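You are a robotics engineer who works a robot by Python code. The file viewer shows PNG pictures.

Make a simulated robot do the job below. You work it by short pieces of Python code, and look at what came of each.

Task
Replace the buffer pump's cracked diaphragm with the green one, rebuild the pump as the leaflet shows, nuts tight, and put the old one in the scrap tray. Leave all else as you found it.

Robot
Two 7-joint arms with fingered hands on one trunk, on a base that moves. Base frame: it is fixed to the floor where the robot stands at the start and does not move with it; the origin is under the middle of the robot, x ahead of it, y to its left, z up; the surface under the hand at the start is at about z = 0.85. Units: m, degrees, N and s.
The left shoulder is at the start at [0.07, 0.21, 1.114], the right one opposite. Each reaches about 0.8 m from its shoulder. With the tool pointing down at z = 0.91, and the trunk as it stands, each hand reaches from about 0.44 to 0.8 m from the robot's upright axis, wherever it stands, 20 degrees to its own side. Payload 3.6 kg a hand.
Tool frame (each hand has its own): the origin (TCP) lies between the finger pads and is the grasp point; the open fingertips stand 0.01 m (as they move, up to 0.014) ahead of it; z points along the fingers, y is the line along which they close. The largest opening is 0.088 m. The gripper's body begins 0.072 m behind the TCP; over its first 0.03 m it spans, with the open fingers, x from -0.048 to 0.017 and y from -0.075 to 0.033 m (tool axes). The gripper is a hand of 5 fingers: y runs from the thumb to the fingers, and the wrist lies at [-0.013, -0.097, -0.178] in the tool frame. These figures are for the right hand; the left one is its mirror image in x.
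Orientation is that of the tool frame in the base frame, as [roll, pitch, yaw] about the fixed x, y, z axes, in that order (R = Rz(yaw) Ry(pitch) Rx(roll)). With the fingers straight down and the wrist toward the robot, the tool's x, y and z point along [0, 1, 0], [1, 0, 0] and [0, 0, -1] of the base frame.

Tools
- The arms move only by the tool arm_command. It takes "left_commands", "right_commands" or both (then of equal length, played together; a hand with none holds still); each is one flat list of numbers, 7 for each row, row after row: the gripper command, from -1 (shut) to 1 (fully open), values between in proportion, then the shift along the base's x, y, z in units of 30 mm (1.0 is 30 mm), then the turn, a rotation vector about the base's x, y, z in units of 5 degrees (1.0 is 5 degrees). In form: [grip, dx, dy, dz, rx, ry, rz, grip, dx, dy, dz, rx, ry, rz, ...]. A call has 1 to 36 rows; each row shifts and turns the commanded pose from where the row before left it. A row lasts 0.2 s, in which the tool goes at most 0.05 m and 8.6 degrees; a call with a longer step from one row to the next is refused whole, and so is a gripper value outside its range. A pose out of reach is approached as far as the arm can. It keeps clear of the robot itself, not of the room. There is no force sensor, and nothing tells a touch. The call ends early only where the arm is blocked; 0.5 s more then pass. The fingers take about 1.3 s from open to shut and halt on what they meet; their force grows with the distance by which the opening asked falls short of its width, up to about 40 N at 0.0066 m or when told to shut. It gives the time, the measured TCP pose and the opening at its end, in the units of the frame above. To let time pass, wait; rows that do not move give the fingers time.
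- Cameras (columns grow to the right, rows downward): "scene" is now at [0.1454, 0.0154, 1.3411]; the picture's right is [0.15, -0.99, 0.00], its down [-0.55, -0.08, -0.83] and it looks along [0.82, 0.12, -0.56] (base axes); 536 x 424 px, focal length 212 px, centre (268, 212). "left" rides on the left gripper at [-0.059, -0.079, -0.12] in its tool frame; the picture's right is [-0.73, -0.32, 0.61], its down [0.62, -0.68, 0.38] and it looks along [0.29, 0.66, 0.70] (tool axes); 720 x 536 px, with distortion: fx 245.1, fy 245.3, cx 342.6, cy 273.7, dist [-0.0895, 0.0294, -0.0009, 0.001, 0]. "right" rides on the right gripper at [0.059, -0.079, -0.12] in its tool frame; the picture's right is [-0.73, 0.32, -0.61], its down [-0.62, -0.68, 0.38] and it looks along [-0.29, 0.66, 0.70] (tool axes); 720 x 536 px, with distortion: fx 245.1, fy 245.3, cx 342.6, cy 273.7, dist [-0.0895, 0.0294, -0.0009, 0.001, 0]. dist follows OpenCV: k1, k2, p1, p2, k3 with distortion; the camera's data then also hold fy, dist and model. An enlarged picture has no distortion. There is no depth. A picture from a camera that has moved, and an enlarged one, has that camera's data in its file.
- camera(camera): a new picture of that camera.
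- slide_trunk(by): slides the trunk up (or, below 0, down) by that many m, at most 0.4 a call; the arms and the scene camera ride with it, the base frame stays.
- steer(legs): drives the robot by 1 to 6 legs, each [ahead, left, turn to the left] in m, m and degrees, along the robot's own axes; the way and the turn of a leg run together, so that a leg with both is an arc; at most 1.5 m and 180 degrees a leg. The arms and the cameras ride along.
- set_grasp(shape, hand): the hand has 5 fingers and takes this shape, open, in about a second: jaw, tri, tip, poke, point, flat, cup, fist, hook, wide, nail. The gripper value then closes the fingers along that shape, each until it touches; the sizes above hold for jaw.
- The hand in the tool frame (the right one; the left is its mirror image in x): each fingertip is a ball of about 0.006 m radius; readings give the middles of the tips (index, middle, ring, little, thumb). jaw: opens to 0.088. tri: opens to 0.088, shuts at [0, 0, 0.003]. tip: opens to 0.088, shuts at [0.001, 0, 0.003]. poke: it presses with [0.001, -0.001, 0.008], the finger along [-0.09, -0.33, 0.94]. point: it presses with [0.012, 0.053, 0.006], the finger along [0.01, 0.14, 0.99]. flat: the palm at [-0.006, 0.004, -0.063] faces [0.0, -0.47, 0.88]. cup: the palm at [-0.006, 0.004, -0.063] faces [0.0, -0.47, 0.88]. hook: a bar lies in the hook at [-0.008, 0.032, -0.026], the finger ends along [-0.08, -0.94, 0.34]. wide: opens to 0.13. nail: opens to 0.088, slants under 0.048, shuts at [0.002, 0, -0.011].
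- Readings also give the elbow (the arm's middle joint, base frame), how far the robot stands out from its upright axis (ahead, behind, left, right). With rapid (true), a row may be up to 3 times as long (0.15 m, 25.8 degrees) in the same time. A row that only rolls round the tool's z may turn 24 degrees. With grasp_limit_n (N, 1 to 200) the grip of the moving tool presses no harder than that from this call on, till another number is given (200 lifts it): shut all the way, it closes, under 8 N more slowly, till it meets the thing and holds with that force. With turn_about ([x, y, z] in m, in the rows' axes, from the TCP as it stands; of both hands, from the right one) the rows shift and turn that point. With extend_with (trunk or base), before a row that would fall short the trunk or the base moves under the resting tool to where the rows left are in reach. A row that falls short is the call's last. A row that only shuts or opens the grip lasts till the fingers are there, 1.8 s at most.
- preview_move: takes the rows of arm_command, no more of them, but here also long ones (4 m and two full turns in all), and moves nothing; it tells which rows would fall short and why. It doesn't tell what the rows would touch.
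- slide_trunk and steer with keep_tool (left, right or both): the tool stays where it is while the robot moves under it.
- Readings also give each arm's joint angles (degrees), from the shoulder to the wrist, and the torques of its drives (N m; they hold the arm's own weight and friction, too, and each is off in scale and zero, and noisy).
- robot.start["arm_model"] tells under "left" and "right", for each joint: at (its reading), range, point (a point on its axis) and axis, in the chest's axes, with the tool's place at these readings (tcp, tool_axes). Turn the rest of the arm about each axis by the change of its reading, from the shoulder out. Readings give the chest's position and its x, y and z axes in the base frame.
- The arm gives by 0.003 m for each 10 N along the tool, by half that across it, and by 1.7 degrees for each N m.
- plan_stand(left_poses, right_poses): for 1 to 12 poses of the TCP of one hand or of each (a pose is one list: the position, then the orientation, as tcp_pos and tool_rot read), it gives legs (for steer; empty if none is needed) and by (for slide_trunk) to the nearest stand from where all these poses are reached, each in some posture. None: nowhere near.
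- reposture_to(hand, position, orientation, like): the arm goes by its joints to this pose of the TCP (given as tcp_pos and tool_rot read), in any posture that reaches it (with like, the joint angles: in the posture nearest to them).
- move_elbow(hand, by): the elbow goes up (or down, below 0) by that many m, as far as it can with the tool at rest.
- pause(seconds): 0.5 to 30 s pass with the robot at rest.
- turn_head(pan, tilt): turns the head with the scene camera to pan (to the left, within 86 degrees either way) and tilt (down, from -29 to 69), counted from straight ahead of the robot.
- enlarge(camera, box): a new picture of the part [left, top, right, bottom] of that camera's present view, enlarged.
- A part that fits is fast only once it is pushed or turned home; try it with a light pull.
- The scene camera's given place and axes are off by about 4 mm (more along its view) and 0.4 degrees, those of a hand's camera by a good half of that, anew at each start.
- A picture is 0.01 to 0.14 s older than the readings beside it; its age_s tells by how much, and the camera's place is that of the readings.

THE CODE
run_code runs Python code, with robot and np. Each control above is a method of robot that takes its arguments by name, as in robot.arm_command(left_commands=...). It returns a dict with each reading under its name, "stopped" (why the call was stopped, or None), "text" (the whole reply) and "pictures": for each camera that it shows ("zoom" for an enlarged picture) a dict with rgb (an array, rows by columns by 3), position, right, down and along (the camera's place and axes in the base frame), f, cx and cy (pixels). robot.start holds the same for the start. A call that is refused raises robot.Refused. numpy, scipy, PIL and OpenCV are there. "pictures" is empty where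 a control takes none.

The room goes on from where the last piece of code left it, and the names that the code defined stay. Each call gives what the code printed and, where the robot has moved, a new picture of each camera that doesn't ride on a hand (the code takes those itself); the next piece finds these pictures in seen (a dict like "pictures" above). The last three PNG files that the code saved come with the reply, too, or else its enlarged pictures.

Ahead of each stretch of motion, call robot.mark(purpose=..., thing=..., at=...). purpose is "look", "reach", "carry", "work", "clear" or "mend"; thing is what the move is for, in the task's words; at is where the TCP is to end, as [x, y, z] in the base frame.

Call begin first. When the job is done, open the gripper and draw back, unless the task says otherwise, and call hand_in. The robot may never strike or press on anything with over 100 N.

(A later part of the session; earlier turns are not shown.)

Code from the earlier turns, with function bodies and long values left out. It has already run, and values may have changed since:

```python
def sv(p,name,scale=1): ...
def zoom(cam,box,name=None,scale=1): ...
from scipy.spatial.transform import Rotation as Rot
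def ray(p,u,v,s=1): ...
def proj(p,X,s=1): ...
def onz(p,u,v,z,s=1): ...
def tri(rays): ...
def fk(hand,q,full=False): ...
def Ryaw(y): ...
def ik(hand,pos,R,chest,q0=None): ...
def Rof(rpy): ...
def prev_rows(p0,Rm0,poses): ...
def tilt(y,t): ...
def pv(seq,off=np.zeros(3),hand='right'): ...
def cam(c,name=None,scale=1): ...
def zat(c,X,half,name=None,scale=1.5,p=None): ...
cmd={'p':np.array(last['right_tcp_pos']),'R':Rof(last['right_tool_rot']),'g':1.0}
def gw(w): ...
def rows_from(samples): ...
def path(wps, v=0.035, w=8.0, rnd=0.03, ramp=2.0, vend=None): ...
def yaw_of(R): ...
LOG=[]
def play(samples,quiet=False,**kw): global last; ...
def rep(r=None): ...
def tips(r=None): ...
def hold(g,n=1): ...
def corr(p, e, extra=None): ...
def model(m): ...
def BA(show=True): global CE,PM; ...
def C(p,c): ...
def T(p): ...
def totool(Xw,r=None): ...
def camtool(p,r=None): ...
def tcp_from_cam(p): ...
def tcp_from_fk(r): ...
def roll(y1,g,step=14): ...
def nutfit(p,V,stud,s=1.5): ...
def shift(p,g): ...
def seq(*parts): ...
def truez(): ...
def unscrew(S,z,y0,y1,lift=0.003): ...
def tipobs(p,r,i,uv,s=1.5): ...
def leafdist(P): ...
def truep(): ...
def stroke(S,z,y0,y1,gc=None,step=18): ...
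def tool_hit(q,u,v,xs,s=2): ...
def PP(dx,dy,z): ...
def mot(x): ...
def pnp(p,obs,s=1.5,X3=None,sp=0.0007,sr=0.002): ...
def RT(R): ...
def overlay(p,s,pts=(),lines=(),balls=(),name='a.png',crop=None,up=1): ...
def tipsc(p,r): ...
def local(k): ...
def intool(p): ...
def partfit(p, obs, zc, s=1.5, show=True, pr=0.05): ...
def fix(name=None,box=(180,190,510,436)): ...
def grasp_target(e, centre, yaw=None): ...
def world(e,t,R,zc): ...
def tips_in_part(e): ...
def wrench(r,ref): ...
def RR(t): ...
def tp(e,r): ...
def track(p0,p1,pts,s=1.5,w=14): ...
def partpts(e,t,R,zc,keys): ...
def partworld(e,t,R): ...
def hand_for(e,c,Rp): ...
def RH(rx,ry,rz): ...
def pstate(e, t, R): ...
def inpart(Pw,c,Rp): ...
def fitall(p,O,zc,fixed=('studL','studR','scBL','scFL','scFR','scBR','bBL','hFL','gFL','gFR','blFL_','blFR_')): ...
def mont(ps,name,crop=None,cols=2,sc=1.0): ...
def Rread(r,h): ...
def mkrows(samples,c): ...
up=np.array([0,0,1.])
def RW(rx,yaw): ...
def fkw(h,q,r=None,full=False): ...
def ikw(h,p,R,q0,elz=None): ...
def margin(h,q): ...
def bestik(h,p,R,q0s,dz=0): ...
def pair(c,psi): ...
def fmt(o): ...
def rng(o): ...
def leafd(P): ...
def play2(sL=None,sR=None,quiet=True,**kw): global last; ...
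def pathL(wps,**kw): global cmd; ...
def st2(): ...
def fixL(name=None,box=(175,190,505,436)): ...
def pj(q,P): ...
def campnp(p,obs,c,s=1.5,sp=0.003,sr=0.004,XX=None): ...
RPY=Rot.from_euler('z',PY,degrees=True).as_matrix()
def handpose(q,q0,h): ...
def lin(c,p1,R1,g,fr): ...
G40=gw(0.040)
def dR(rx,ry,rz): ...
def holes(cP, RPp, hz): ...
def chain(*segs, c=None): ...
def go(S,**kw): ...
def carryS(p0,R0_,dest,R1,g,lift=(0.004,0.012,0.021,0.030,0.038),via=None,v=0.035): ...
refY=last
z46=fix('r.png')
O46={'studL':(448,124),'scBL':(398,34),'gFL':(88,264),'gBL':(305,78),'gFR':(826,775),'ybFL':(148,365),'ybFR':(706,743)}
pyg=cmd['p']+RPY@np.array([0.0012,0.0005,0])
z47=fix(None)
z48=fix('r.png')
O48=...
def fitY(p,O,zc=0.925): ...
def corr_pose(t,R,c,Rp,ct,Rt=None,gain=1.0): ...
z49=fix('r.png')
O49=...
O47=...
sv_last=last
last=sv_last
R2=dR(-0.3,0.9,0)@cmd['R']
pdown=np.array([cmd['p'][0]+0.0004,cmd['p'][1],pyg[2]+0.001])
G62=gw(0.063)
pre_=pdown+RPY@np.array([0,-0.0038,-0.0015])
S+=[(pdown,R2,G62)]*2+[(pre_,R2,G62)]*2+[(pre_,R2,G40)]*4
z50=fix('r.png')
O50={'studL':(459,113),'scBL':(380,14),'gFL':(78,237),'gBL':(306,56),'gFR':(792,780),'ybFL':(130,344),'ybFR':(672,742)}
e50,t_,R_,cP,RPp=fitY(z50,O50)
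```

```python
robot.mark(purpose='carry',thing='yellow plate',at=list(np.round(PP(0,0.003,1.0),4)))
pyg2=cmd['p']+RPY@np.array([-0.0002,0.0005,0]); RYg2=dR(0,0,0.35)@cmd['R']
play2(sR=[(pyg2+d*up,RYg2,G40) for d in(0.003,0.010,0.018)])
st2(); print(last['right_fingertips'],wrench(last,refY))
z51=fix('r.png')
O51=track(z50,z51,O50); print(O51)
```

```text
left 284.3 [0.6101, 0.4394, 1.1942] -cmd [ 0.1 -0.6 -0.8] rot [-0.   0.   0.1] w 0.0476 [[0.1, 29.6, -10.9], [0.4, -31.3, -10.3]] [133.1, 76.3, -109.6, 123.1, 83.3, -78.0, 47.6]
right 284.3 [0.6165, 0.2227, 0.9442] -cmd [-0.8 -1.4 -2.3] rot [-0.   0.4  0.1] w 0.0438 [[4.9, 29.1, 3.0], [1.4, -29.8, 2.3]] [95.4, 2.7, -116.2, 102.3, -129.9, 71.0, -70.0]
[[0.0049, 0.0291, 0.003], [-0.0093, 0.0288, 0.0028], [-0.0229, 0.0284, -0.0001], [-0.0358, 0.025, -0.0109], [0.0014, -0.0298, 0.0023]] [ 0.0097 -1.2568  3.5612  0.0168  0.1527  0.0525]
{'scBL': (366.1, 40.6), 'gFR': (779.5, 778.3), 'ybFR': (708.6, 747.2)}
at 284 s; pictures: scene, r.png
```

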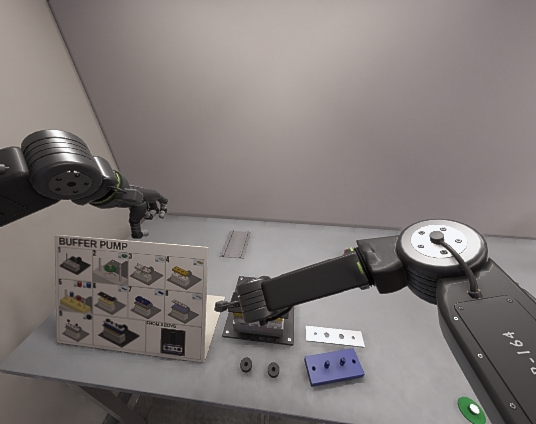

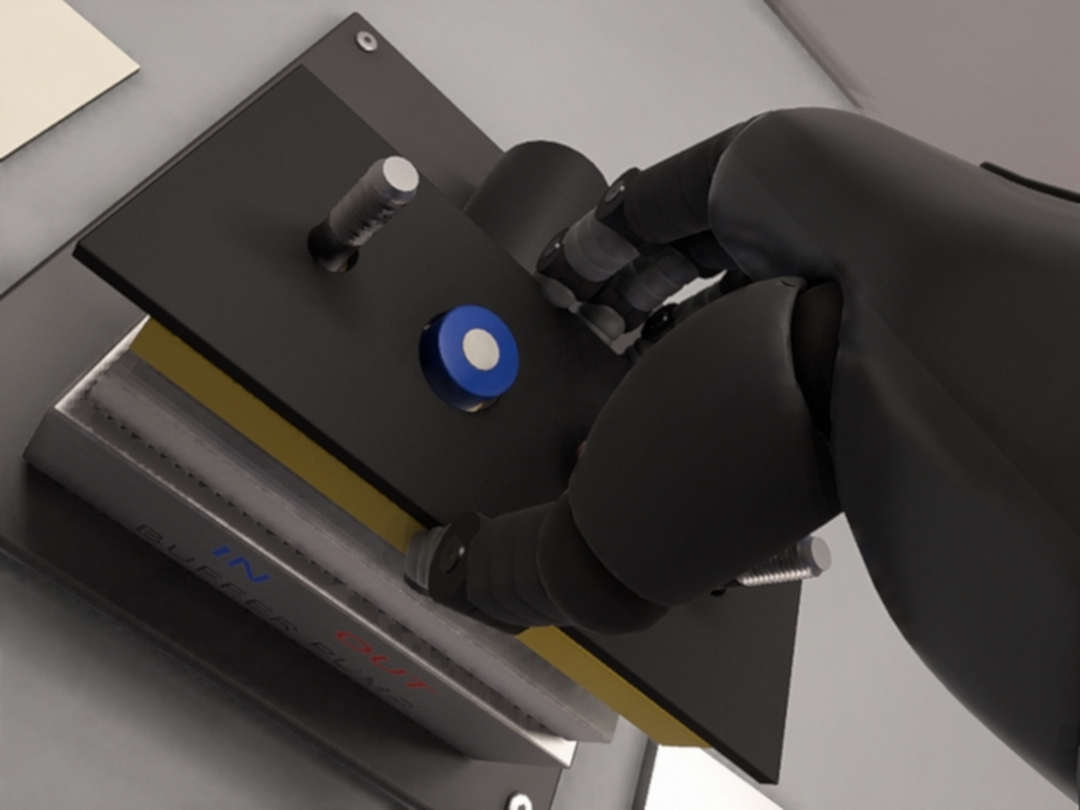

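```python
O51={'studL':(401,174),'studR':(819,554),'scBL':(366.1,40.6),'gFL':(76,243),'gBL':(302,65),'gFR':(779.5,778.3),'ybFL':(129,348),'ybFR':(662,745)}
e51,t_,R_,cP,RPp=fitY(z51,O51); holes(cP,RPp,0.008)
```

```text
in hand mm [-0.1065 -3.0555 -5.2038] deg [-0.0116  1.8455 -2.6518] rms 1.2777526223545523
pnp rms px 1.0 corr [-0.0829  0.3211  0.7017 -1.2692 -1.1697  0.0441] tcp [0.6169 0.2232 0.9449] -cmd [-0.4278 -0.8575 -1.6357] rot [-0.0952  0.1567  0.0589]
part off mm [ 0.1505 -0.6353 14.6844] deg [0.3515 1.5669 0.0923]
[[ 28.7   9.3   3.1]
 [ 29.1  -4.9   3.3]
 [ 29.2 -18.5   6.2]
 [ 26.1 -31.6  16.9]
 [-29.9   3.1   1.9]]
L top [ 0.3 -0.7] bottom [-0.1 -0.6] z bottom 932.0
R top [ 0.4 -0.7] bottom [ 0.  -0.6] z bottom 931.4
at 284 s; pictures: none, as the robot has not moved
```

```python
p1,R1=corr_pose(t_,R_,cP,RPp,PP(0,0,cP[2]),gain=0.7)
play2(sR=[(p1+d*up,R1,G40) for d in(0.005,0.020,0.037)])
st2(); print(last['right_fingertips'],wrench(last,refY))
z52=fix('r.png')
```

```text
left 285.4 [0.6099, 0.4393, 1.1942] -cmd [-0.1 -0.7 -0.8] rot [-0.   0.   0.1] w 0.0476 [[0.1, 29.6, -10.9], [0.4, -31.3, -10.3]] [133.1, 76.3, -109.6, 123.1, 83.3, -78.0, 47.6]
right 285.4 [0.6175, 0.2258, 0.9809] -cmd [ 0.5  1.1 -2.6] rot [-0.1  0.2  0.1] w 0.0435 [[4.9, 29.1, 3.0], [1.4, -29.8, 2.3]] [99.5, 3.3, -113.3, 104.6, -126.4, 73.6, -71.3]
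[[0.0049, 0.0291, 0.003], [-0.0093, 0.0288, 0.0028], [-0.0229, 0.0284, -0.0001], [-0.0351, 0.0241, -0.0111], [0.0014, -0.0298, 0.0023]] [ 0.8094  0.1168  2.9101 -0.0063  0.2275  0.0551]
at 285 s; pictures: scene, r.png
```

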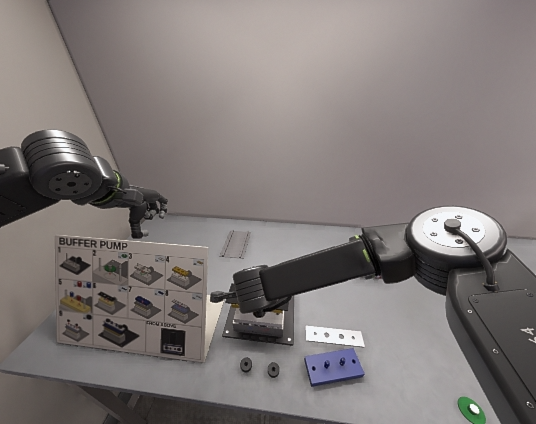

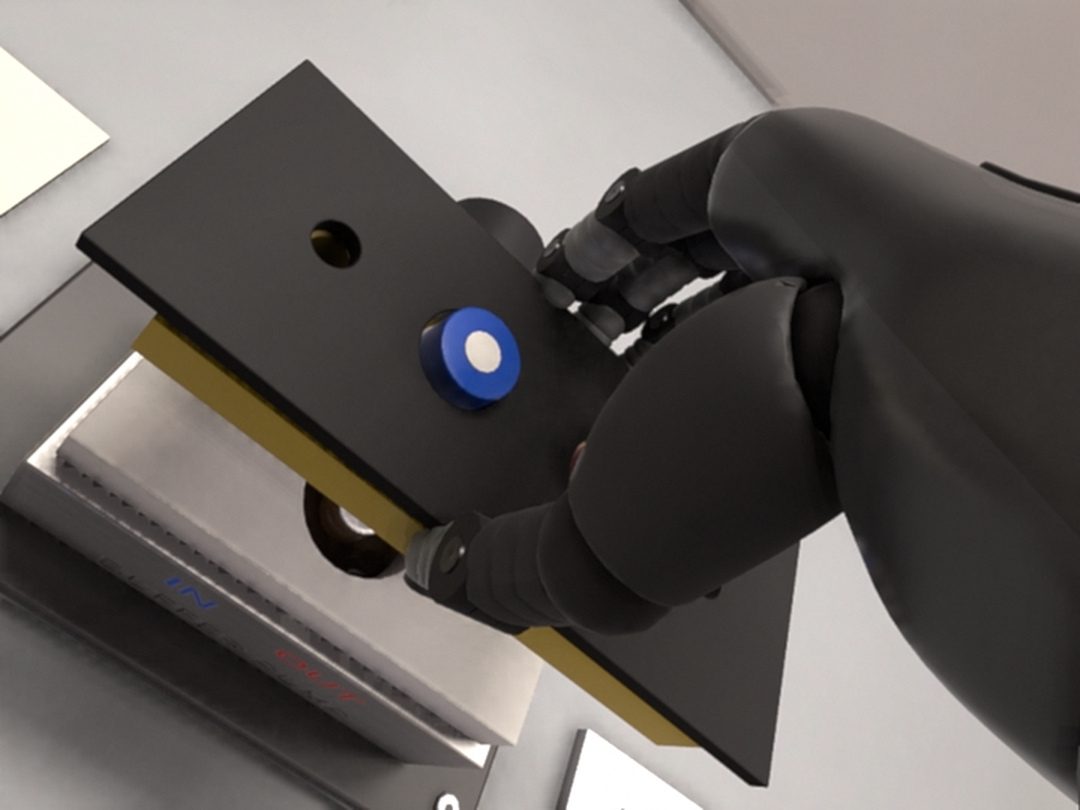

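```python
O52={'gFL':(79,236),'gBL':(308,59),'gFR':(769,780),'ybFL':(131,346),'ybFR':(657,745)}
e52=partfit(z52,O52,0.925); print(tips_in_part(e52))
for ks in(['gFL','gBL','gFR'],):
    for z_,O_ in((z50,O50),(z51,O51),(z52,O52)): partfit(z_,{k:O_[k] for k in ks},0.925)
mont([z50,z51,z52],'m.png',cols=2,sc=1.0)
```

```text
in hand mm [-0.349  -3.0183 -4.963 ] deg [ 1.6463  1.7093 -2.6654] rms 1.9317127196730102
[[ 29.    9.3   2.6]
 [ 29.3  -4.8   3.2]
 [ 29.5 -18.4   6.5]
 [ 25.4 -30.4  17.7]
 [-29.7   3.1   1.7]]
in hand mm [ 0.973  -2.7849 -2.6622] deg [-1.7576 -0.615  -3.1239] rms 0.4911618179872591
in hand mm [ 1.4406 -2.7606 -5.7758] deg [-2.2181 -0.8779 -3.4647] rms 0.6843988983396926
in hand mm [ 1.6817 -2.526  -6.0404] deg [-1.1799 -1.741  -3.9573] rms 0.6586717386070732
at 285 s; pictures: m.png
```

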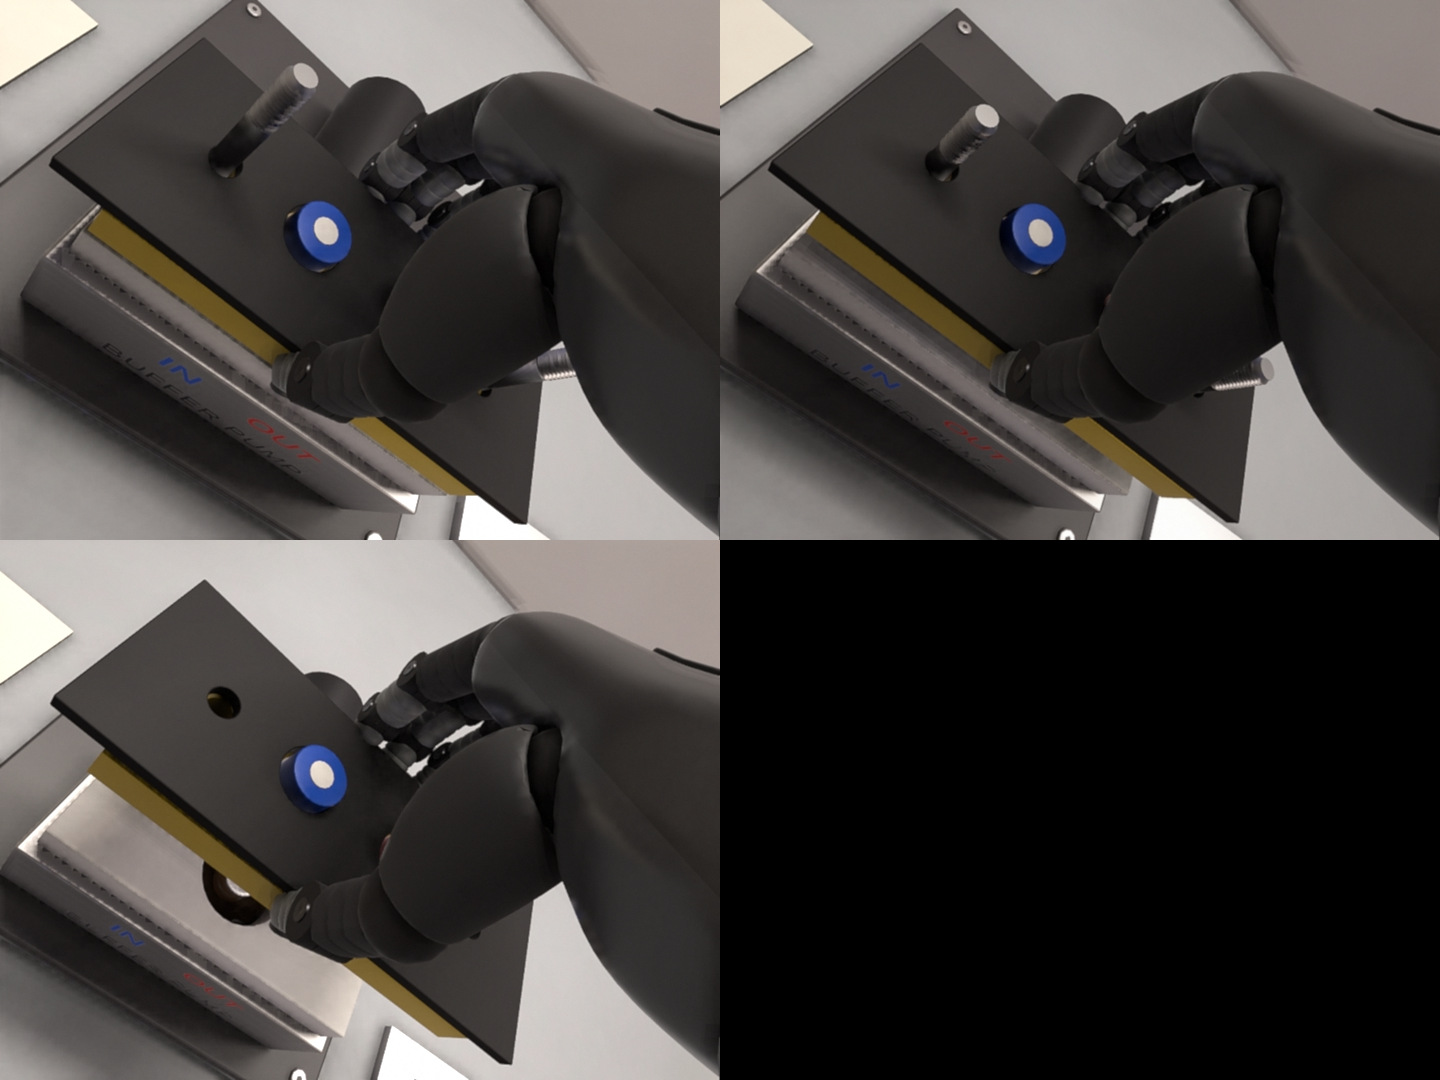

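```python
YL=np.array([0.69,0.025,pyg2[2]-0.0625])
robot.mark(purpose='carry',thing='yellow plate',at=list(np.round(YL,4)))
p0=cmd['p'].copy(); Ra=dR(-1.2,0,0)@cmd['R']; Rb2=dR(-3.5,0,0)@cmd['R']
S=[(p0+0.005*up,dR(-0.8,0,0)@cmd['R'],G40),(p0+0.015*up,Ra,G40),(p0+0.025*up,Ra,G40)]
S+=chain(([(np.array([0.688,0.028,p0[2]+0.025]),dR(-2.5,0,0)@cmd['R'],G40),(YL+0.012*up,Rb2,G40)],dict(v=0.043,rnd=0.05,ramp=1.5)),c={'p':S[-1][0],'R':Ra,'g':G40})
S+=[(YL+0.003*up,Rb2,G40),(YL,Rb2,G40)]
print(np.round([s[0] for s in S],3))
go(S); st2(); print(wrench(last,refY))
z53=fix('r.png'); zl53=zat('left',PP(0,0,0.92),80,'l.png')
```

```text
[[0.617 0.225 0.989]
 [0.617 0.225 0.999]
 [0.617 0.225 1.009]
 [0.621 0.212 1.009]
 [0.635 0.176 1.009]
 [0.648 0.139 1.009]
 [0.661 0.102 1.009]
 [0.674 0.066 1.008]
 [0.684 0.04  0.996]
 [0.688 0.028 0.969]
 [0.689 0.026 0.93 ]
 [0.69  0.025 0.891]
 [0.69  0.025 0.878]
 [0.69  0.025 0.869]
 [0.69  0.025 0.866]]
left 288.8 [0.6099, 0.4392, 1.1943] -cmd [-0.1 -0.8 -0.7] rot [-0.   0.   0.1] w 0.0476 [[0.1, 29.6, -10.9], [0.4, -31.3, -10.3]] [133.5, 76.2, -109.3, 122.7, 83.9, -78.4, 47.2]
right 288.8 [0.6903, 0.0252, 0.8639] -cmd [ 0.3  0.2 -2.1] rot [0.1 0.1 0. ] w 0.0435 [[4.9, 29.1, 3.0], [1.4, -29.8, 2.3]] [91.0, 28.7, -127.9, 101.3, -146.2, 53.0, -80.2]
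[ 0.9852  1.0865 -1.1325  0.0047  0.0723  0.0115]
at 289 s; pictures: scene, r.png, l.png
```

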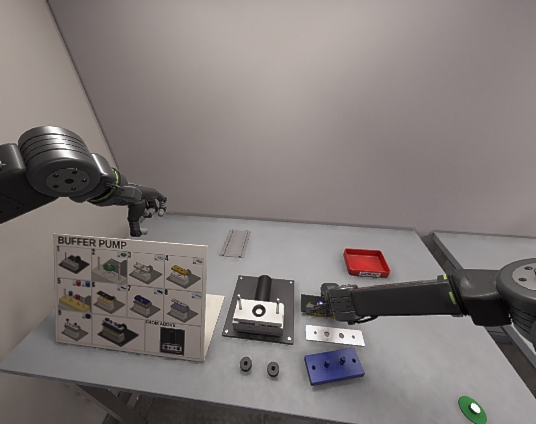

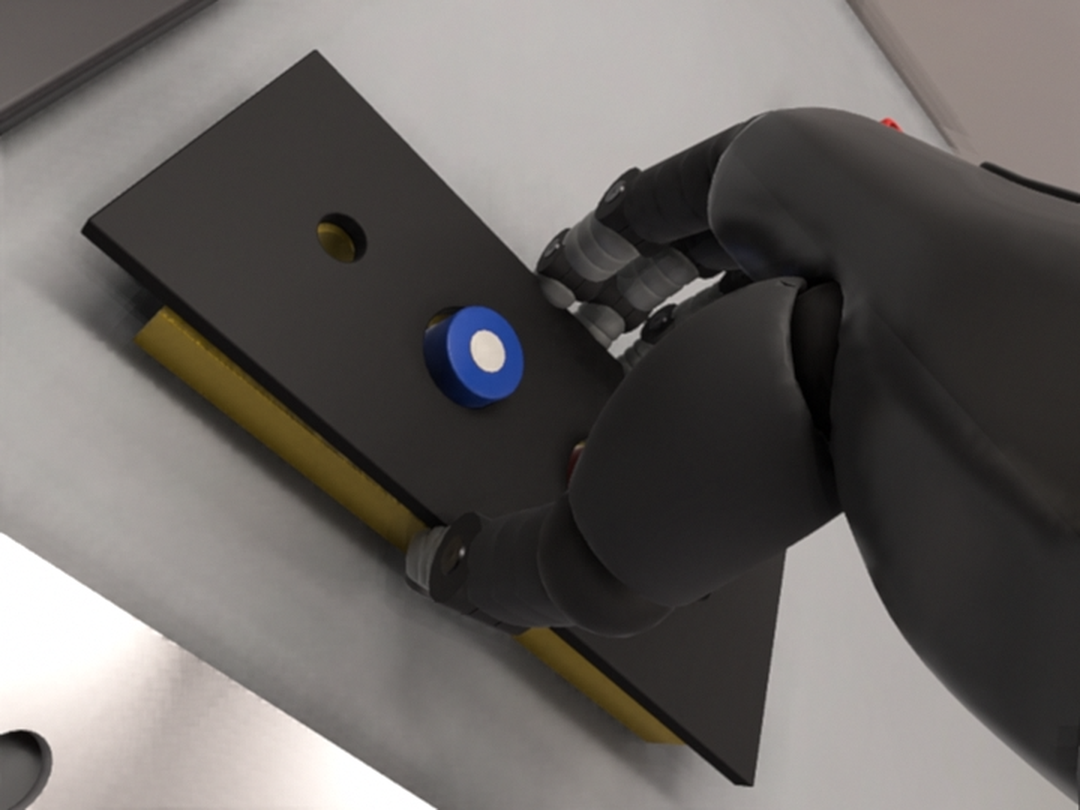

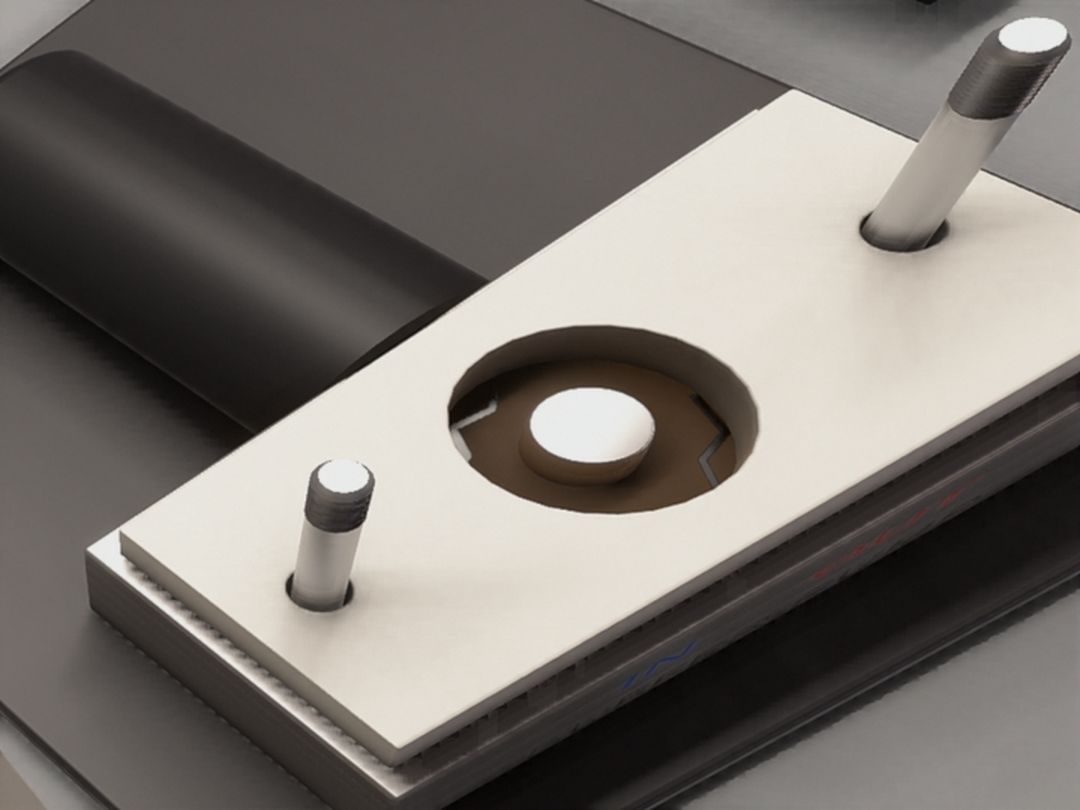

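```python
YEL={'p':cmd['p'].copy(),'R':cmd['R'].copy()}
robot.mark(purpose='reach',thing='white plate',at=list(np.round(PP(0,0.004,0.914),4)))
RWh=dR(2.6,-0.8,0)@RYg2
pw=pyg2+RPY@np.array([-0.0002,0.0005,0.9142-0.9274])
G66=gw(0.066)
S=[(cmd['p'],cmd['R'],G66)]*2
S+=chain(([(cmd['p']+0.03*up,cmd['R'],G66),(np.array([0.68,0.04,0.985]),RWh,G66),(np.array([pw[0],pw[1],1.008]),RWh,G66),(pw+0.03*up,RWh,G66),(pw+0.004*up,RWh,G66)],dict(v=0.035,rnd=0.03)),c={'p':cmd['p'],'R':cmd['R'],'g':G66})
S+=[(pw,RWh,G66)]
go(S); st2(); refW=last; print(wrench(last,refY))
z54=fix('r.png'); zs54=zat('scene',np.array([0.69,0.025,0.87]),30,'s.png')
```

```text
left 293.5 [0.6097, 0.4395, 1.1953] -cmd [-0.3 -0.5  0.3] rot [-0.   0.   0.1] w 0.0476 [[0.1, 29.6, -10.9], [0.4, -31.3, -10.3]] [133.3, 76.1, -109.4, 122.8, 83.8, -78.3, 47.4]
right 293.5 [0.616, 0.2252, 0.9145] -cmd [-1.1  0.6 -0.8] rot [ 0.1 -0.2 -0.1] w 0.0667 [[4.4, 39.5, 3.0], [-0.1, -38.4, 2.7]] [92.7, 2.4, -119.3, 101.7, -135.9, 68.4, -64.7]
[ 1.5802  1.3754 -6.9366 -0.0258  0.0838 -0.0137]
at 294 s; pictures: scene, r.png, s.png
```

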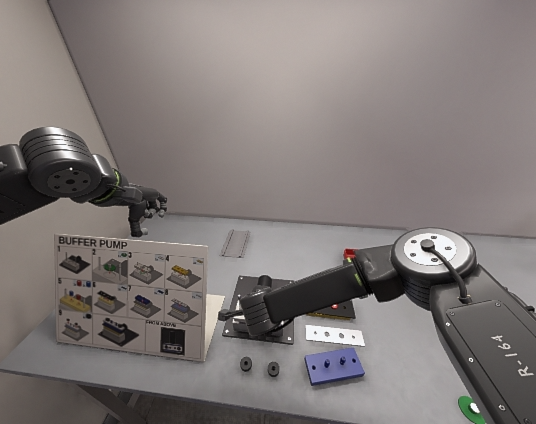

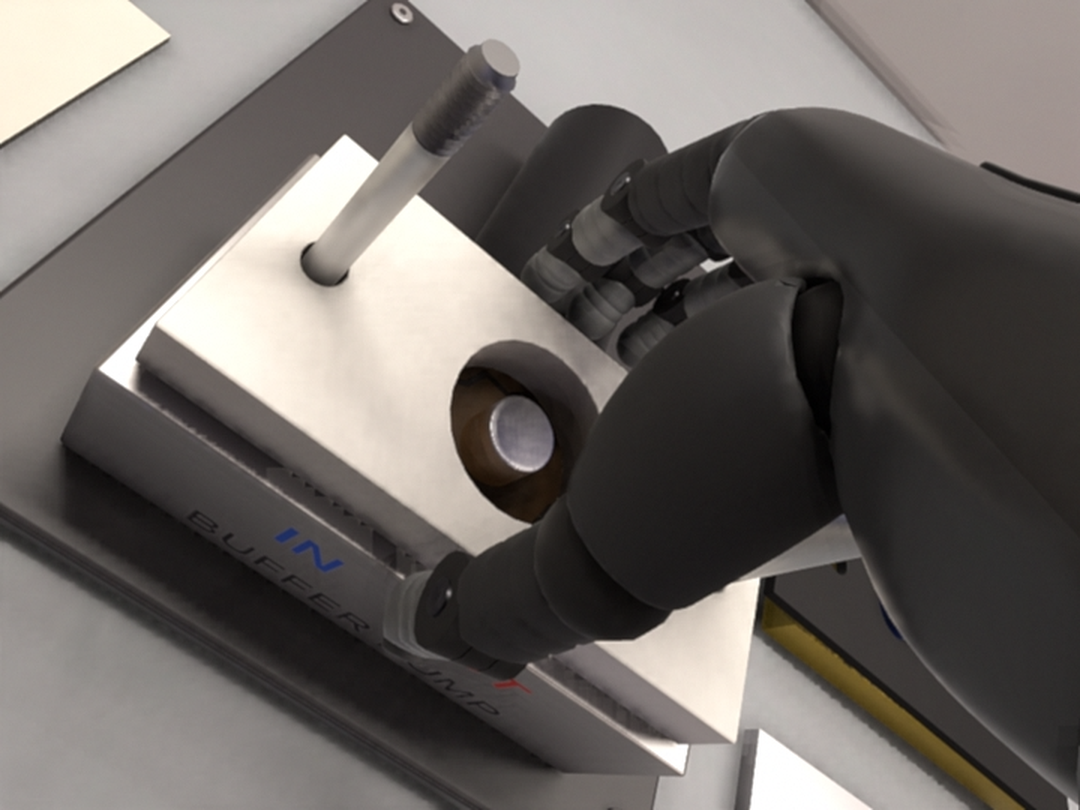

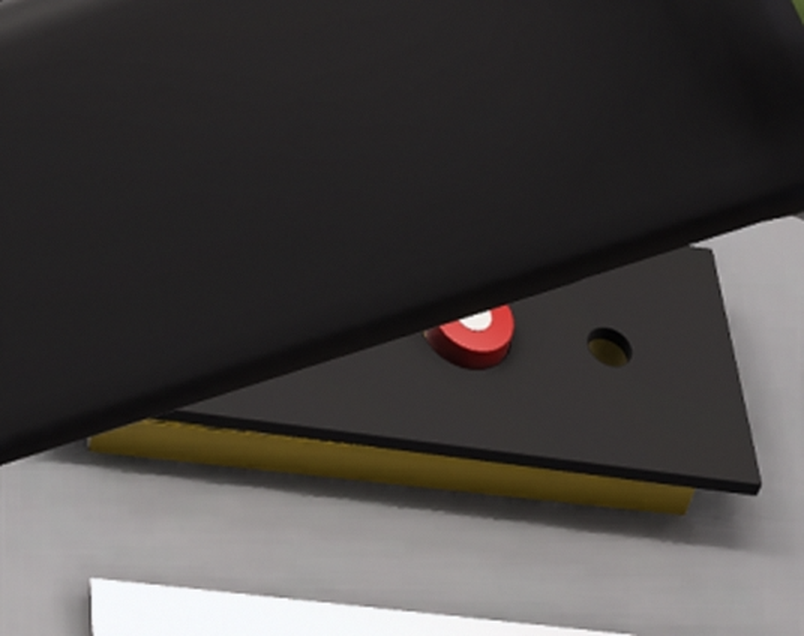

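```python
ZW=0.9087
O54={'studL':(501,59),'scBL':(402,13),'hFL':(99,369),'ybFL':(157,324),'ybBL':(345,134),'ybFR':(735,742),'wbFL':(136,360)}
e54,t_,R_,cP,RPp=fitY(z54,O54,ZW); holes(cP,RPp,0.0077)
print(inpart(t_,PP(0,0,ZW),RPY),np.degrees(Rot.from_matrix(R_@RH(0,0,0).T).as_rotvec()))
```

```text
in hand mm [ 0.4904 -4.5451 -6.2928] deg [-2.4194  1.4292 -2.3009] rms 0.5568778656846919
pnp rms px 0.9 corr [-1.2892  0.7053  1.4177  0.5373  0.0544  0.251 ] tcp [0.615  0.2251 0.916 ] -cmd [-2.0418  0.5538  0.6508] rot [ 0.0982 -0.3875 -0.2017]
part off mm [-0.8255  0.1692  0.7842] deg [ 0.7307 -0.2658  0.1825]
[[ 38.5  10.3   4.7]
 [ 37.8  -2.9   4.8]
 [ 39.4 -18.4   7.4]
 [ 36.9 -30.8  16.6]
 [-39.1   2.7   2.8]]
L top [-1.   0.1] bottom [-1.   0.3] z bottom 902.4
R top [-0.7  0.1] bottom [-0.6  0.3] z bottom 901.1
[[-1.7  4.3  7.3]] [ 3.1856 -1.6324  2.48  ]
at 294 s; pictures: none, as the robot has not moved
```

```python
RWg=dR(2.5,0.6,0)@cmd['R']
pwg=cmd['p']+RPY@np.array([0.0012,-0.0005,-0.0005])
pin=cmd['p']+RPY@np.array([0.0004,-0.0005,0.0008])
play2(sR=[(pin,RWg,gw(0.054)),(pin,RWg,gw(0.054)),(pwg,RWg,gw(0.054)),(pwg,RWg,gw(0.054))]+[(pwg,RWg,G40)]*3,grasp_limit_n=15)
st2(); print(last['right_fingertips'],wrench(last,refY))
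z55=fix('r.png'); O55=track(z54,z55,O54); print(O55)
```

```text
left 295.2 [0.61, 0.4396, 1.195] -cmd [ 0.  -0.4  0. ] rot [-0.   0.   0.1] w 0.0476 [[0.1, 29.6, -10.9], [0.4, -31.3, -10.3]] [133.3, 76.1, -109.4, 122.7, 83.8, -78.3, 47.3]
right 295.2 [0.6176, 0.2244, 0.9147] -cmd [-0.7  0.3 -0.1] rot [ 0.3 -0.6 -0.2] w 0.054 [[4.8, 33.1, 3.4], [0.5, -32.2, 2.2]] [92.2, 4.0, -119.0, 102.4, -137.4, 66.5, -63.7]
[[0.0048, 0.0331, 0.0034], [-0.0092, 0.033, 0.0029], [-0.0228, 0.0324, 0.0006], [-0.0357, 0.0293, -0.0091], [0.0005, -0.0322, 0.0022]] [ 0.2325  0.6028 -6.642   0.0148  0.1272  0.0039]
Traceback (most recent call last):
  File "code134", line 6, in <module>
    z55=fix('r.png'); O55=track(z54,z55,O54); print(O55)
                          ~~~~~^^^^^^^^^^^^^
  File "code59", line 11, in track
    m=cv2.matchTemplate(b[y0:v+w+S+1,x0:u+w+S+1],T_,cv2.TM_CCOEFF_NORMED);_,sc,_,(x,y)=cv2.minMaxLoc(m)
cv2.error: OpenCV(4.12.0) /io/opencv/modules/imgproc/src/templmatch.cpp:587: error: (-215:Assertion failed) corr.rows <= img.rows + templ.rows - 1 && corr.cols <= img.cols + templ.cols - 1 in function 'crossCorr'
at 295 s; pictures: scene, r.png
```

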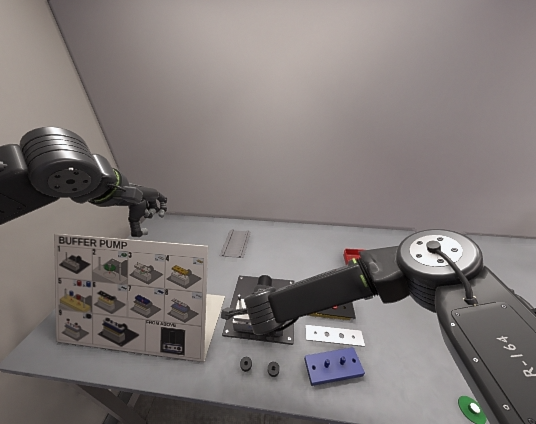

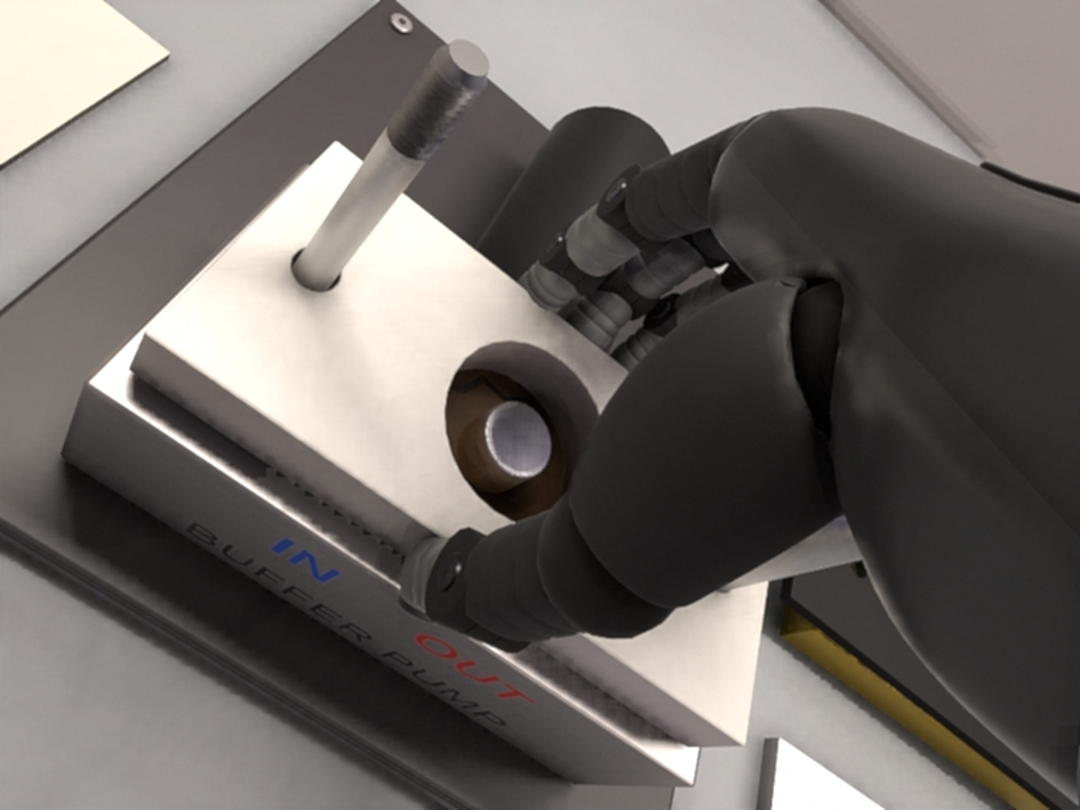

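```python
O55={'studL':(469,58),'scBL':(401,23),'hFL':(89,384),'ybFL':(145,333),'ybBL':(335,140),'ybFR':(745,744),'wbFL':(129,369)}
e55,t_,R_,cP,RPp=fitY(z55,O55,ZW); holes(cP,RPp,0.0077)
print(inpart(t_,PP(0,0,ZW),RPY),np.degrees(Rot.from_matrix(R_@RH(0,0,0).T).as_rotvec()))
zl55=zat('left',PP(0.01,0.02,0.915),55,'l.png')
```

```text
in hand mm [-0.337  -4.063  -5.7066] deg [-4.8659  1.1451 -2.0585] rms 0.8479743761253687
pnp rms px 0.7 corr [-0.0884  0.2579 -0.6217  0.5118 -0.6346 -0.5987] tcp [0.6166 0.2246 0.9161] -cmd [-1.7314  0.4634  1.2748] rot [ 0.0849 -0.6168 -0.2072]
part off mm [-0.2184  0.2451  1.337 ] deg [ 0.7721 -0.2546  0.3886]
[[ 33.    9.8   3.8]
 [ 33.4  -4.2   3.1]
 [ 33.3 -17.9   4.2]
 [ 30.5 -31.7  12.7]
 [-32.1   3.1   3.2]]
L top [-0.6  0.1] bottom [-0.5  0.3] z bottom 903.0
R top [0.1 0.1] bottom [0.2 0.4] z bottom 901.6
[[-0.2  3.7  7.4]] [ 5.6682 -1.2659  2.4502]
at 295 s; pictures: l.png
```

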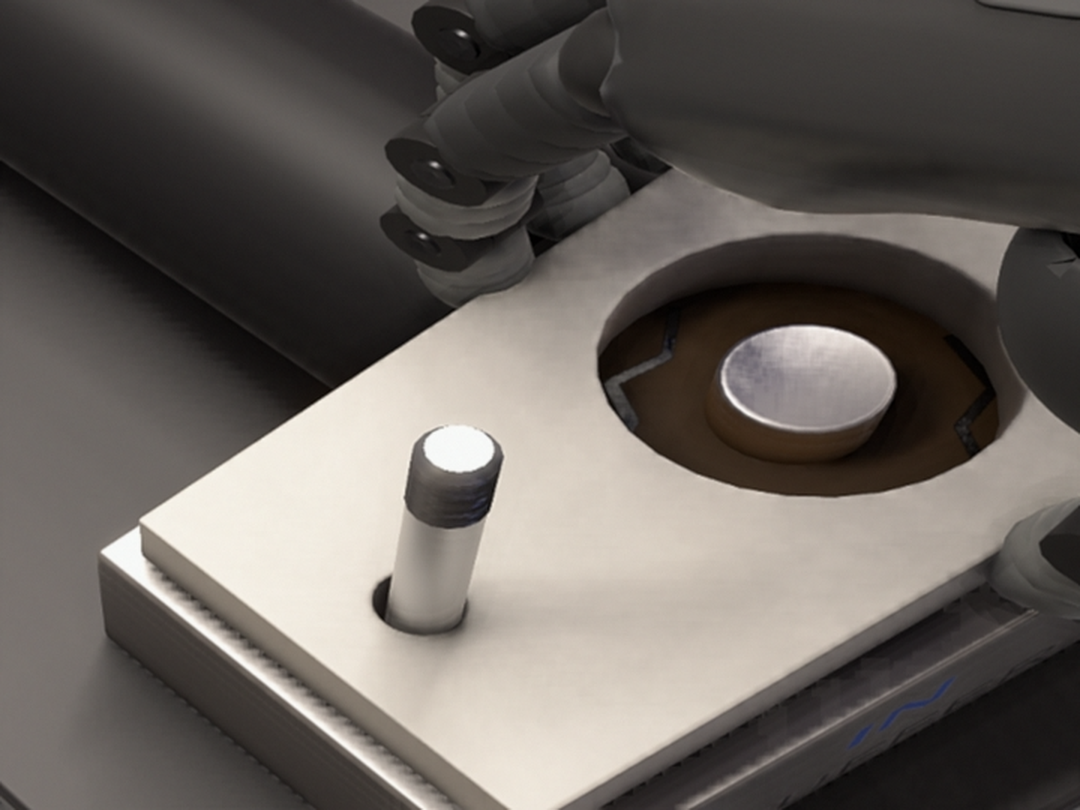

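```python
robot.mark(purpose='carry',thing='white plate',at=list(np.round(PP(0,0.004,1.0),4)))
pw1=cmd['p']+RPY@np.array([-0.0008,0,0]); RW1=dR(0,0.4,0)@cmd['R']
play2(sR=[(pw1+d*up,RW1,G40) for d in(0.003,0.009,0.017)])
st2(); print(last['right_fingertips'],wrench(last,refY))
z56=fix('r.png'); zl56=zat('left',PP(0.01,0.02,0.925),55,'l.png')
```

```text
left 296.4 [0.6102, 0.44, 1.1936] -cmd [ 0.2  0.  -1.4] rot [-0.   0.   0.1] w 0.0476 [[0.1, 29.6, -10.9], [0.4, -31.3, -10.3]] [133.4, 76.1, -109.4, 122.8, 83.8, -78.3, 47.4]
right 296.4 [0.6178, 0.2245, 0.9288] -cmd [ 0.3  0.4 -3. ] rot [-0.1  0.1 -0.1] w 0.0536 [[4.8, 33.1, 3.4], [0.5, -32.2, 2.2]] [94.0, 4.6, -117.6, 103.5, -134.3, 66.9, -65.3]
[[0.0048, 0.0331, 0.0034], [-0.0092, 0.033, 0.0029], [-0.0228, 0.0324, 0.0006], [-0.0357, 0.0293, -0.0091], [0.0005, -0.0322, 0.0022]] [-0.9124 -0.2993  2.7648 -0.0195  0.0903  0.0043]
at 296 s; pictures: scene, r.png, l.png
```

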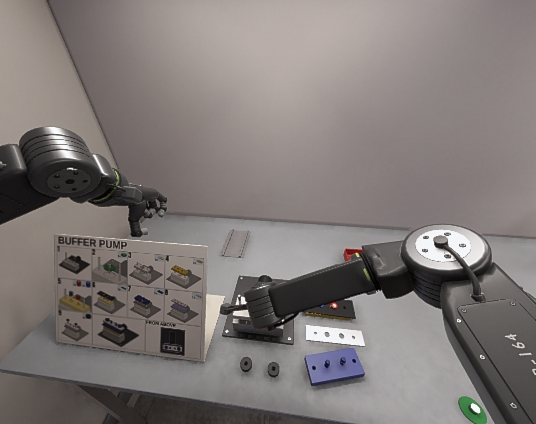

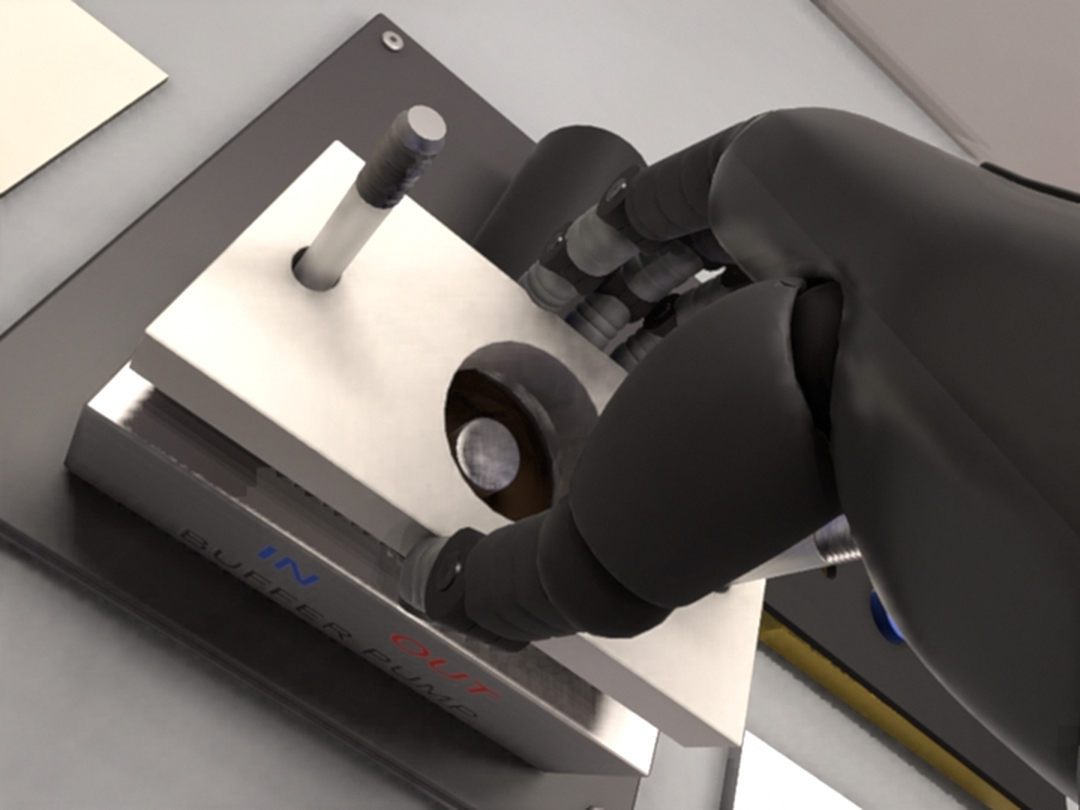

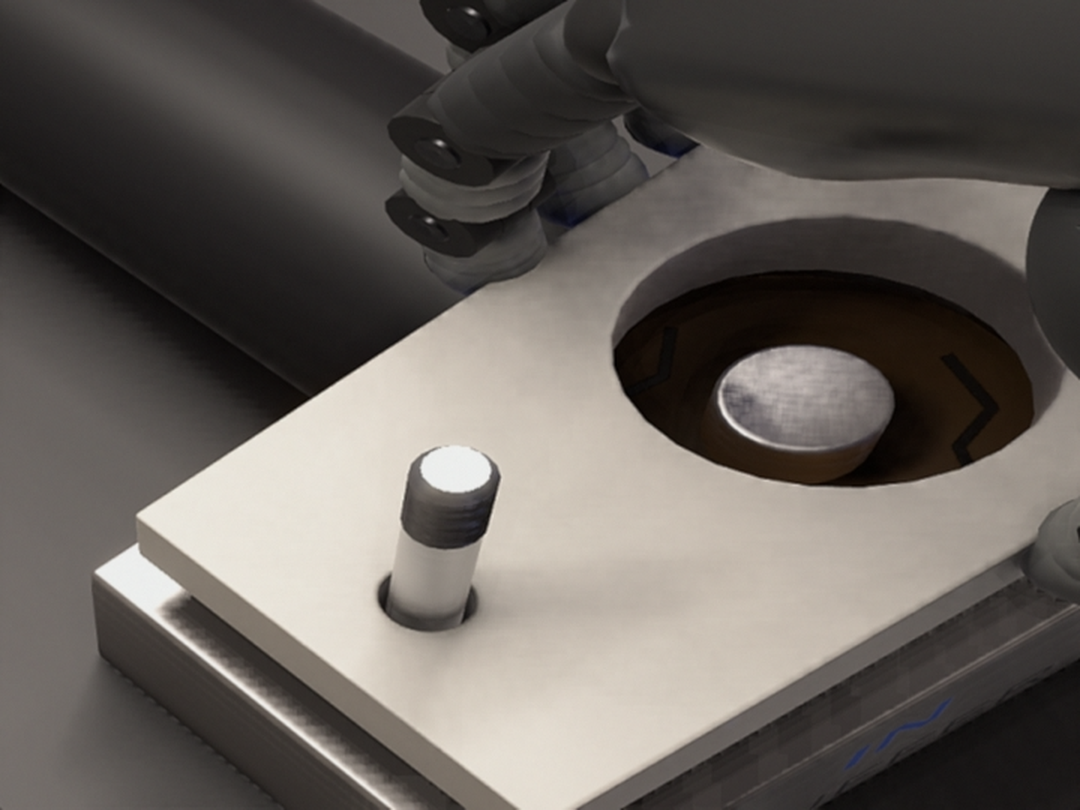

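```python
p0=cmd['p'].copy()
play2(sR=[(p0+d*up,RW1,G40) for d in(0.007,0.022,0.039,0.052)])
st2(); print(last['right_fingertips'],wrench(last,refY))
z57=fix('r.png')
```

```text
left 297.8 [0.6101, 0.4399, 1.1936] -cmd [ 0.1 -0.1 -1.4] rot [-0.   0.   0.1] w 0.0476 [[0.1, 29.6, -10.9], [0.4, -31.3, -10.3]] [133.5, 76.0, -109.3, 122.7, 84.0, -78.5, 47.3]
right 297.8 [0.6161, 0.2246, 0.981] -cmd [-1.4  0.5 -2.8] rot [ 0.   0.1 -0.1] w 0.0536 [[4.8, 33.1, 3.4], [0.9, -32.8, 3.3]] [100.8, 6.4, -113.8, 107.0, -126.9, 68.4, -68.2]
[[0.0048, 0.0331, 0.0034], [-0.0092, 0.033, 0.0029], [-0.0228, 0.0324, 0.0006], [-0.0357, 0.0293, -0.0091], [0.0009, -0.0328, 0.0033]] [ 0.9838  0.0193  1.9627 -0.0282  0.2322  0.0741]
at 298 s; pictures: scene, r.png
```

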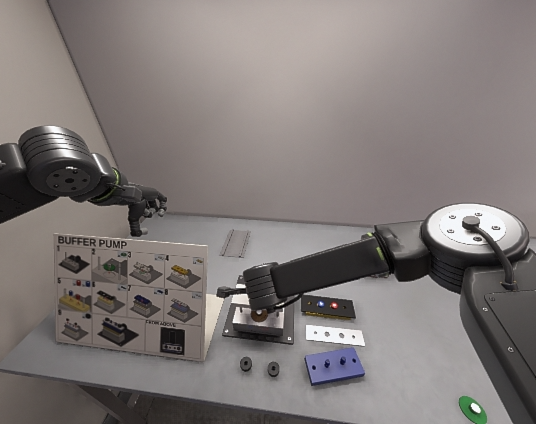

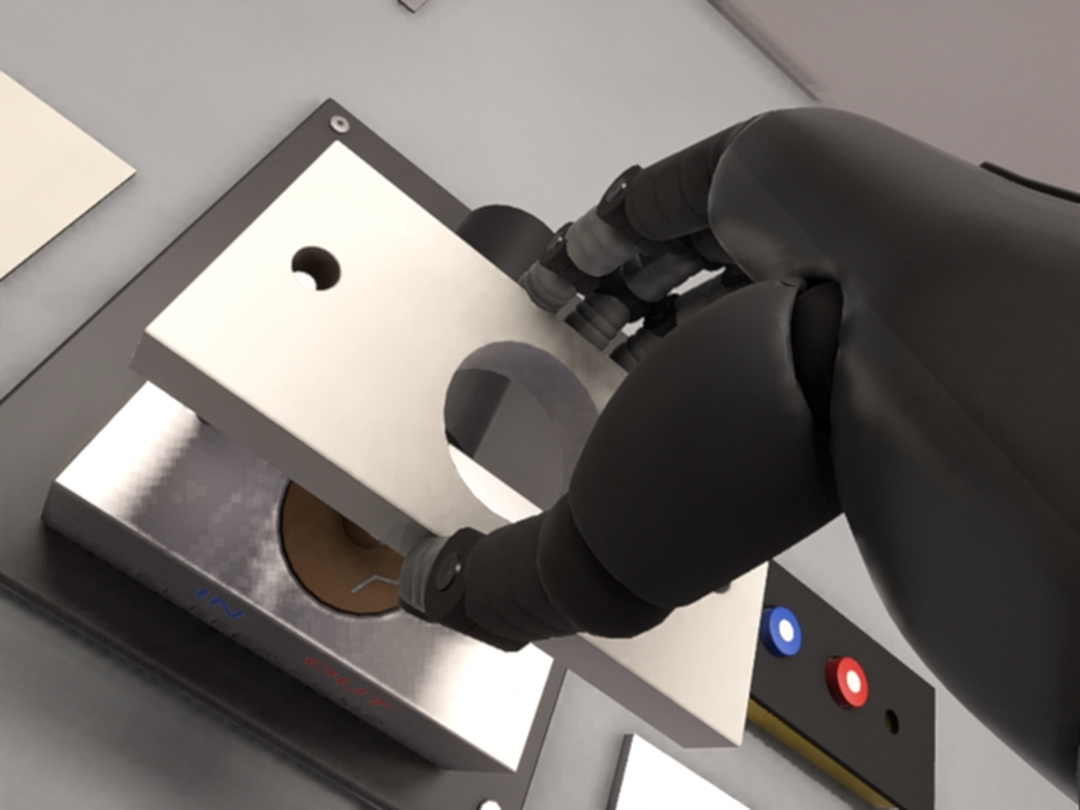

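```python
WL=np.array([0.785,0.015,0.8668])
robot.mark(purpose='carry',thing='white plate',at=list(np.round(WL,4)))
WHITE_TOP={'p':cmd['p'].copy(),'R':cmd['R'].copy()}
S=carryS(cmd['p'].copy(),RW1,WL,dR(0,0,-7)@RW1,G40,lift=(0.004,0.013,0.023),v=0.038)
go(S); st2(); print(wrench(last,refY))
z58=fix('r.png'); zl58=zat('left',PP(0,0,0.91),70,'l.png')
```

```text
left 302.4 [0.6099, 0.4396, 1.1936] -cmd [-0.1 -0.4 -1.4] rot [-0.   0.   0.1] w 0.0476 [[0.1, 29.6, -10.9], [0.4, -31.3, -10.3]] [133.0, 76.6, -109.8, 123.3, 83.1, -77.8, 47.5]
right 302.4 [0.7834, 0.0148, 0.8654] -cmd [-1.6 -0.2 -1.4] rot [0.1 0.1 0. ] w 0.0535 [[4.8, 33.1, 3.4], [0.9, -32.8, 3.3]] [85.0, 25.4, -120.7, 76.0, -132.2, 38.0, -92.4]
[-1.4572 -0.4648  2.0852  0.1614  0.1396  0.1068]
at 302 s; pictures: scene, r.png, l.png
```

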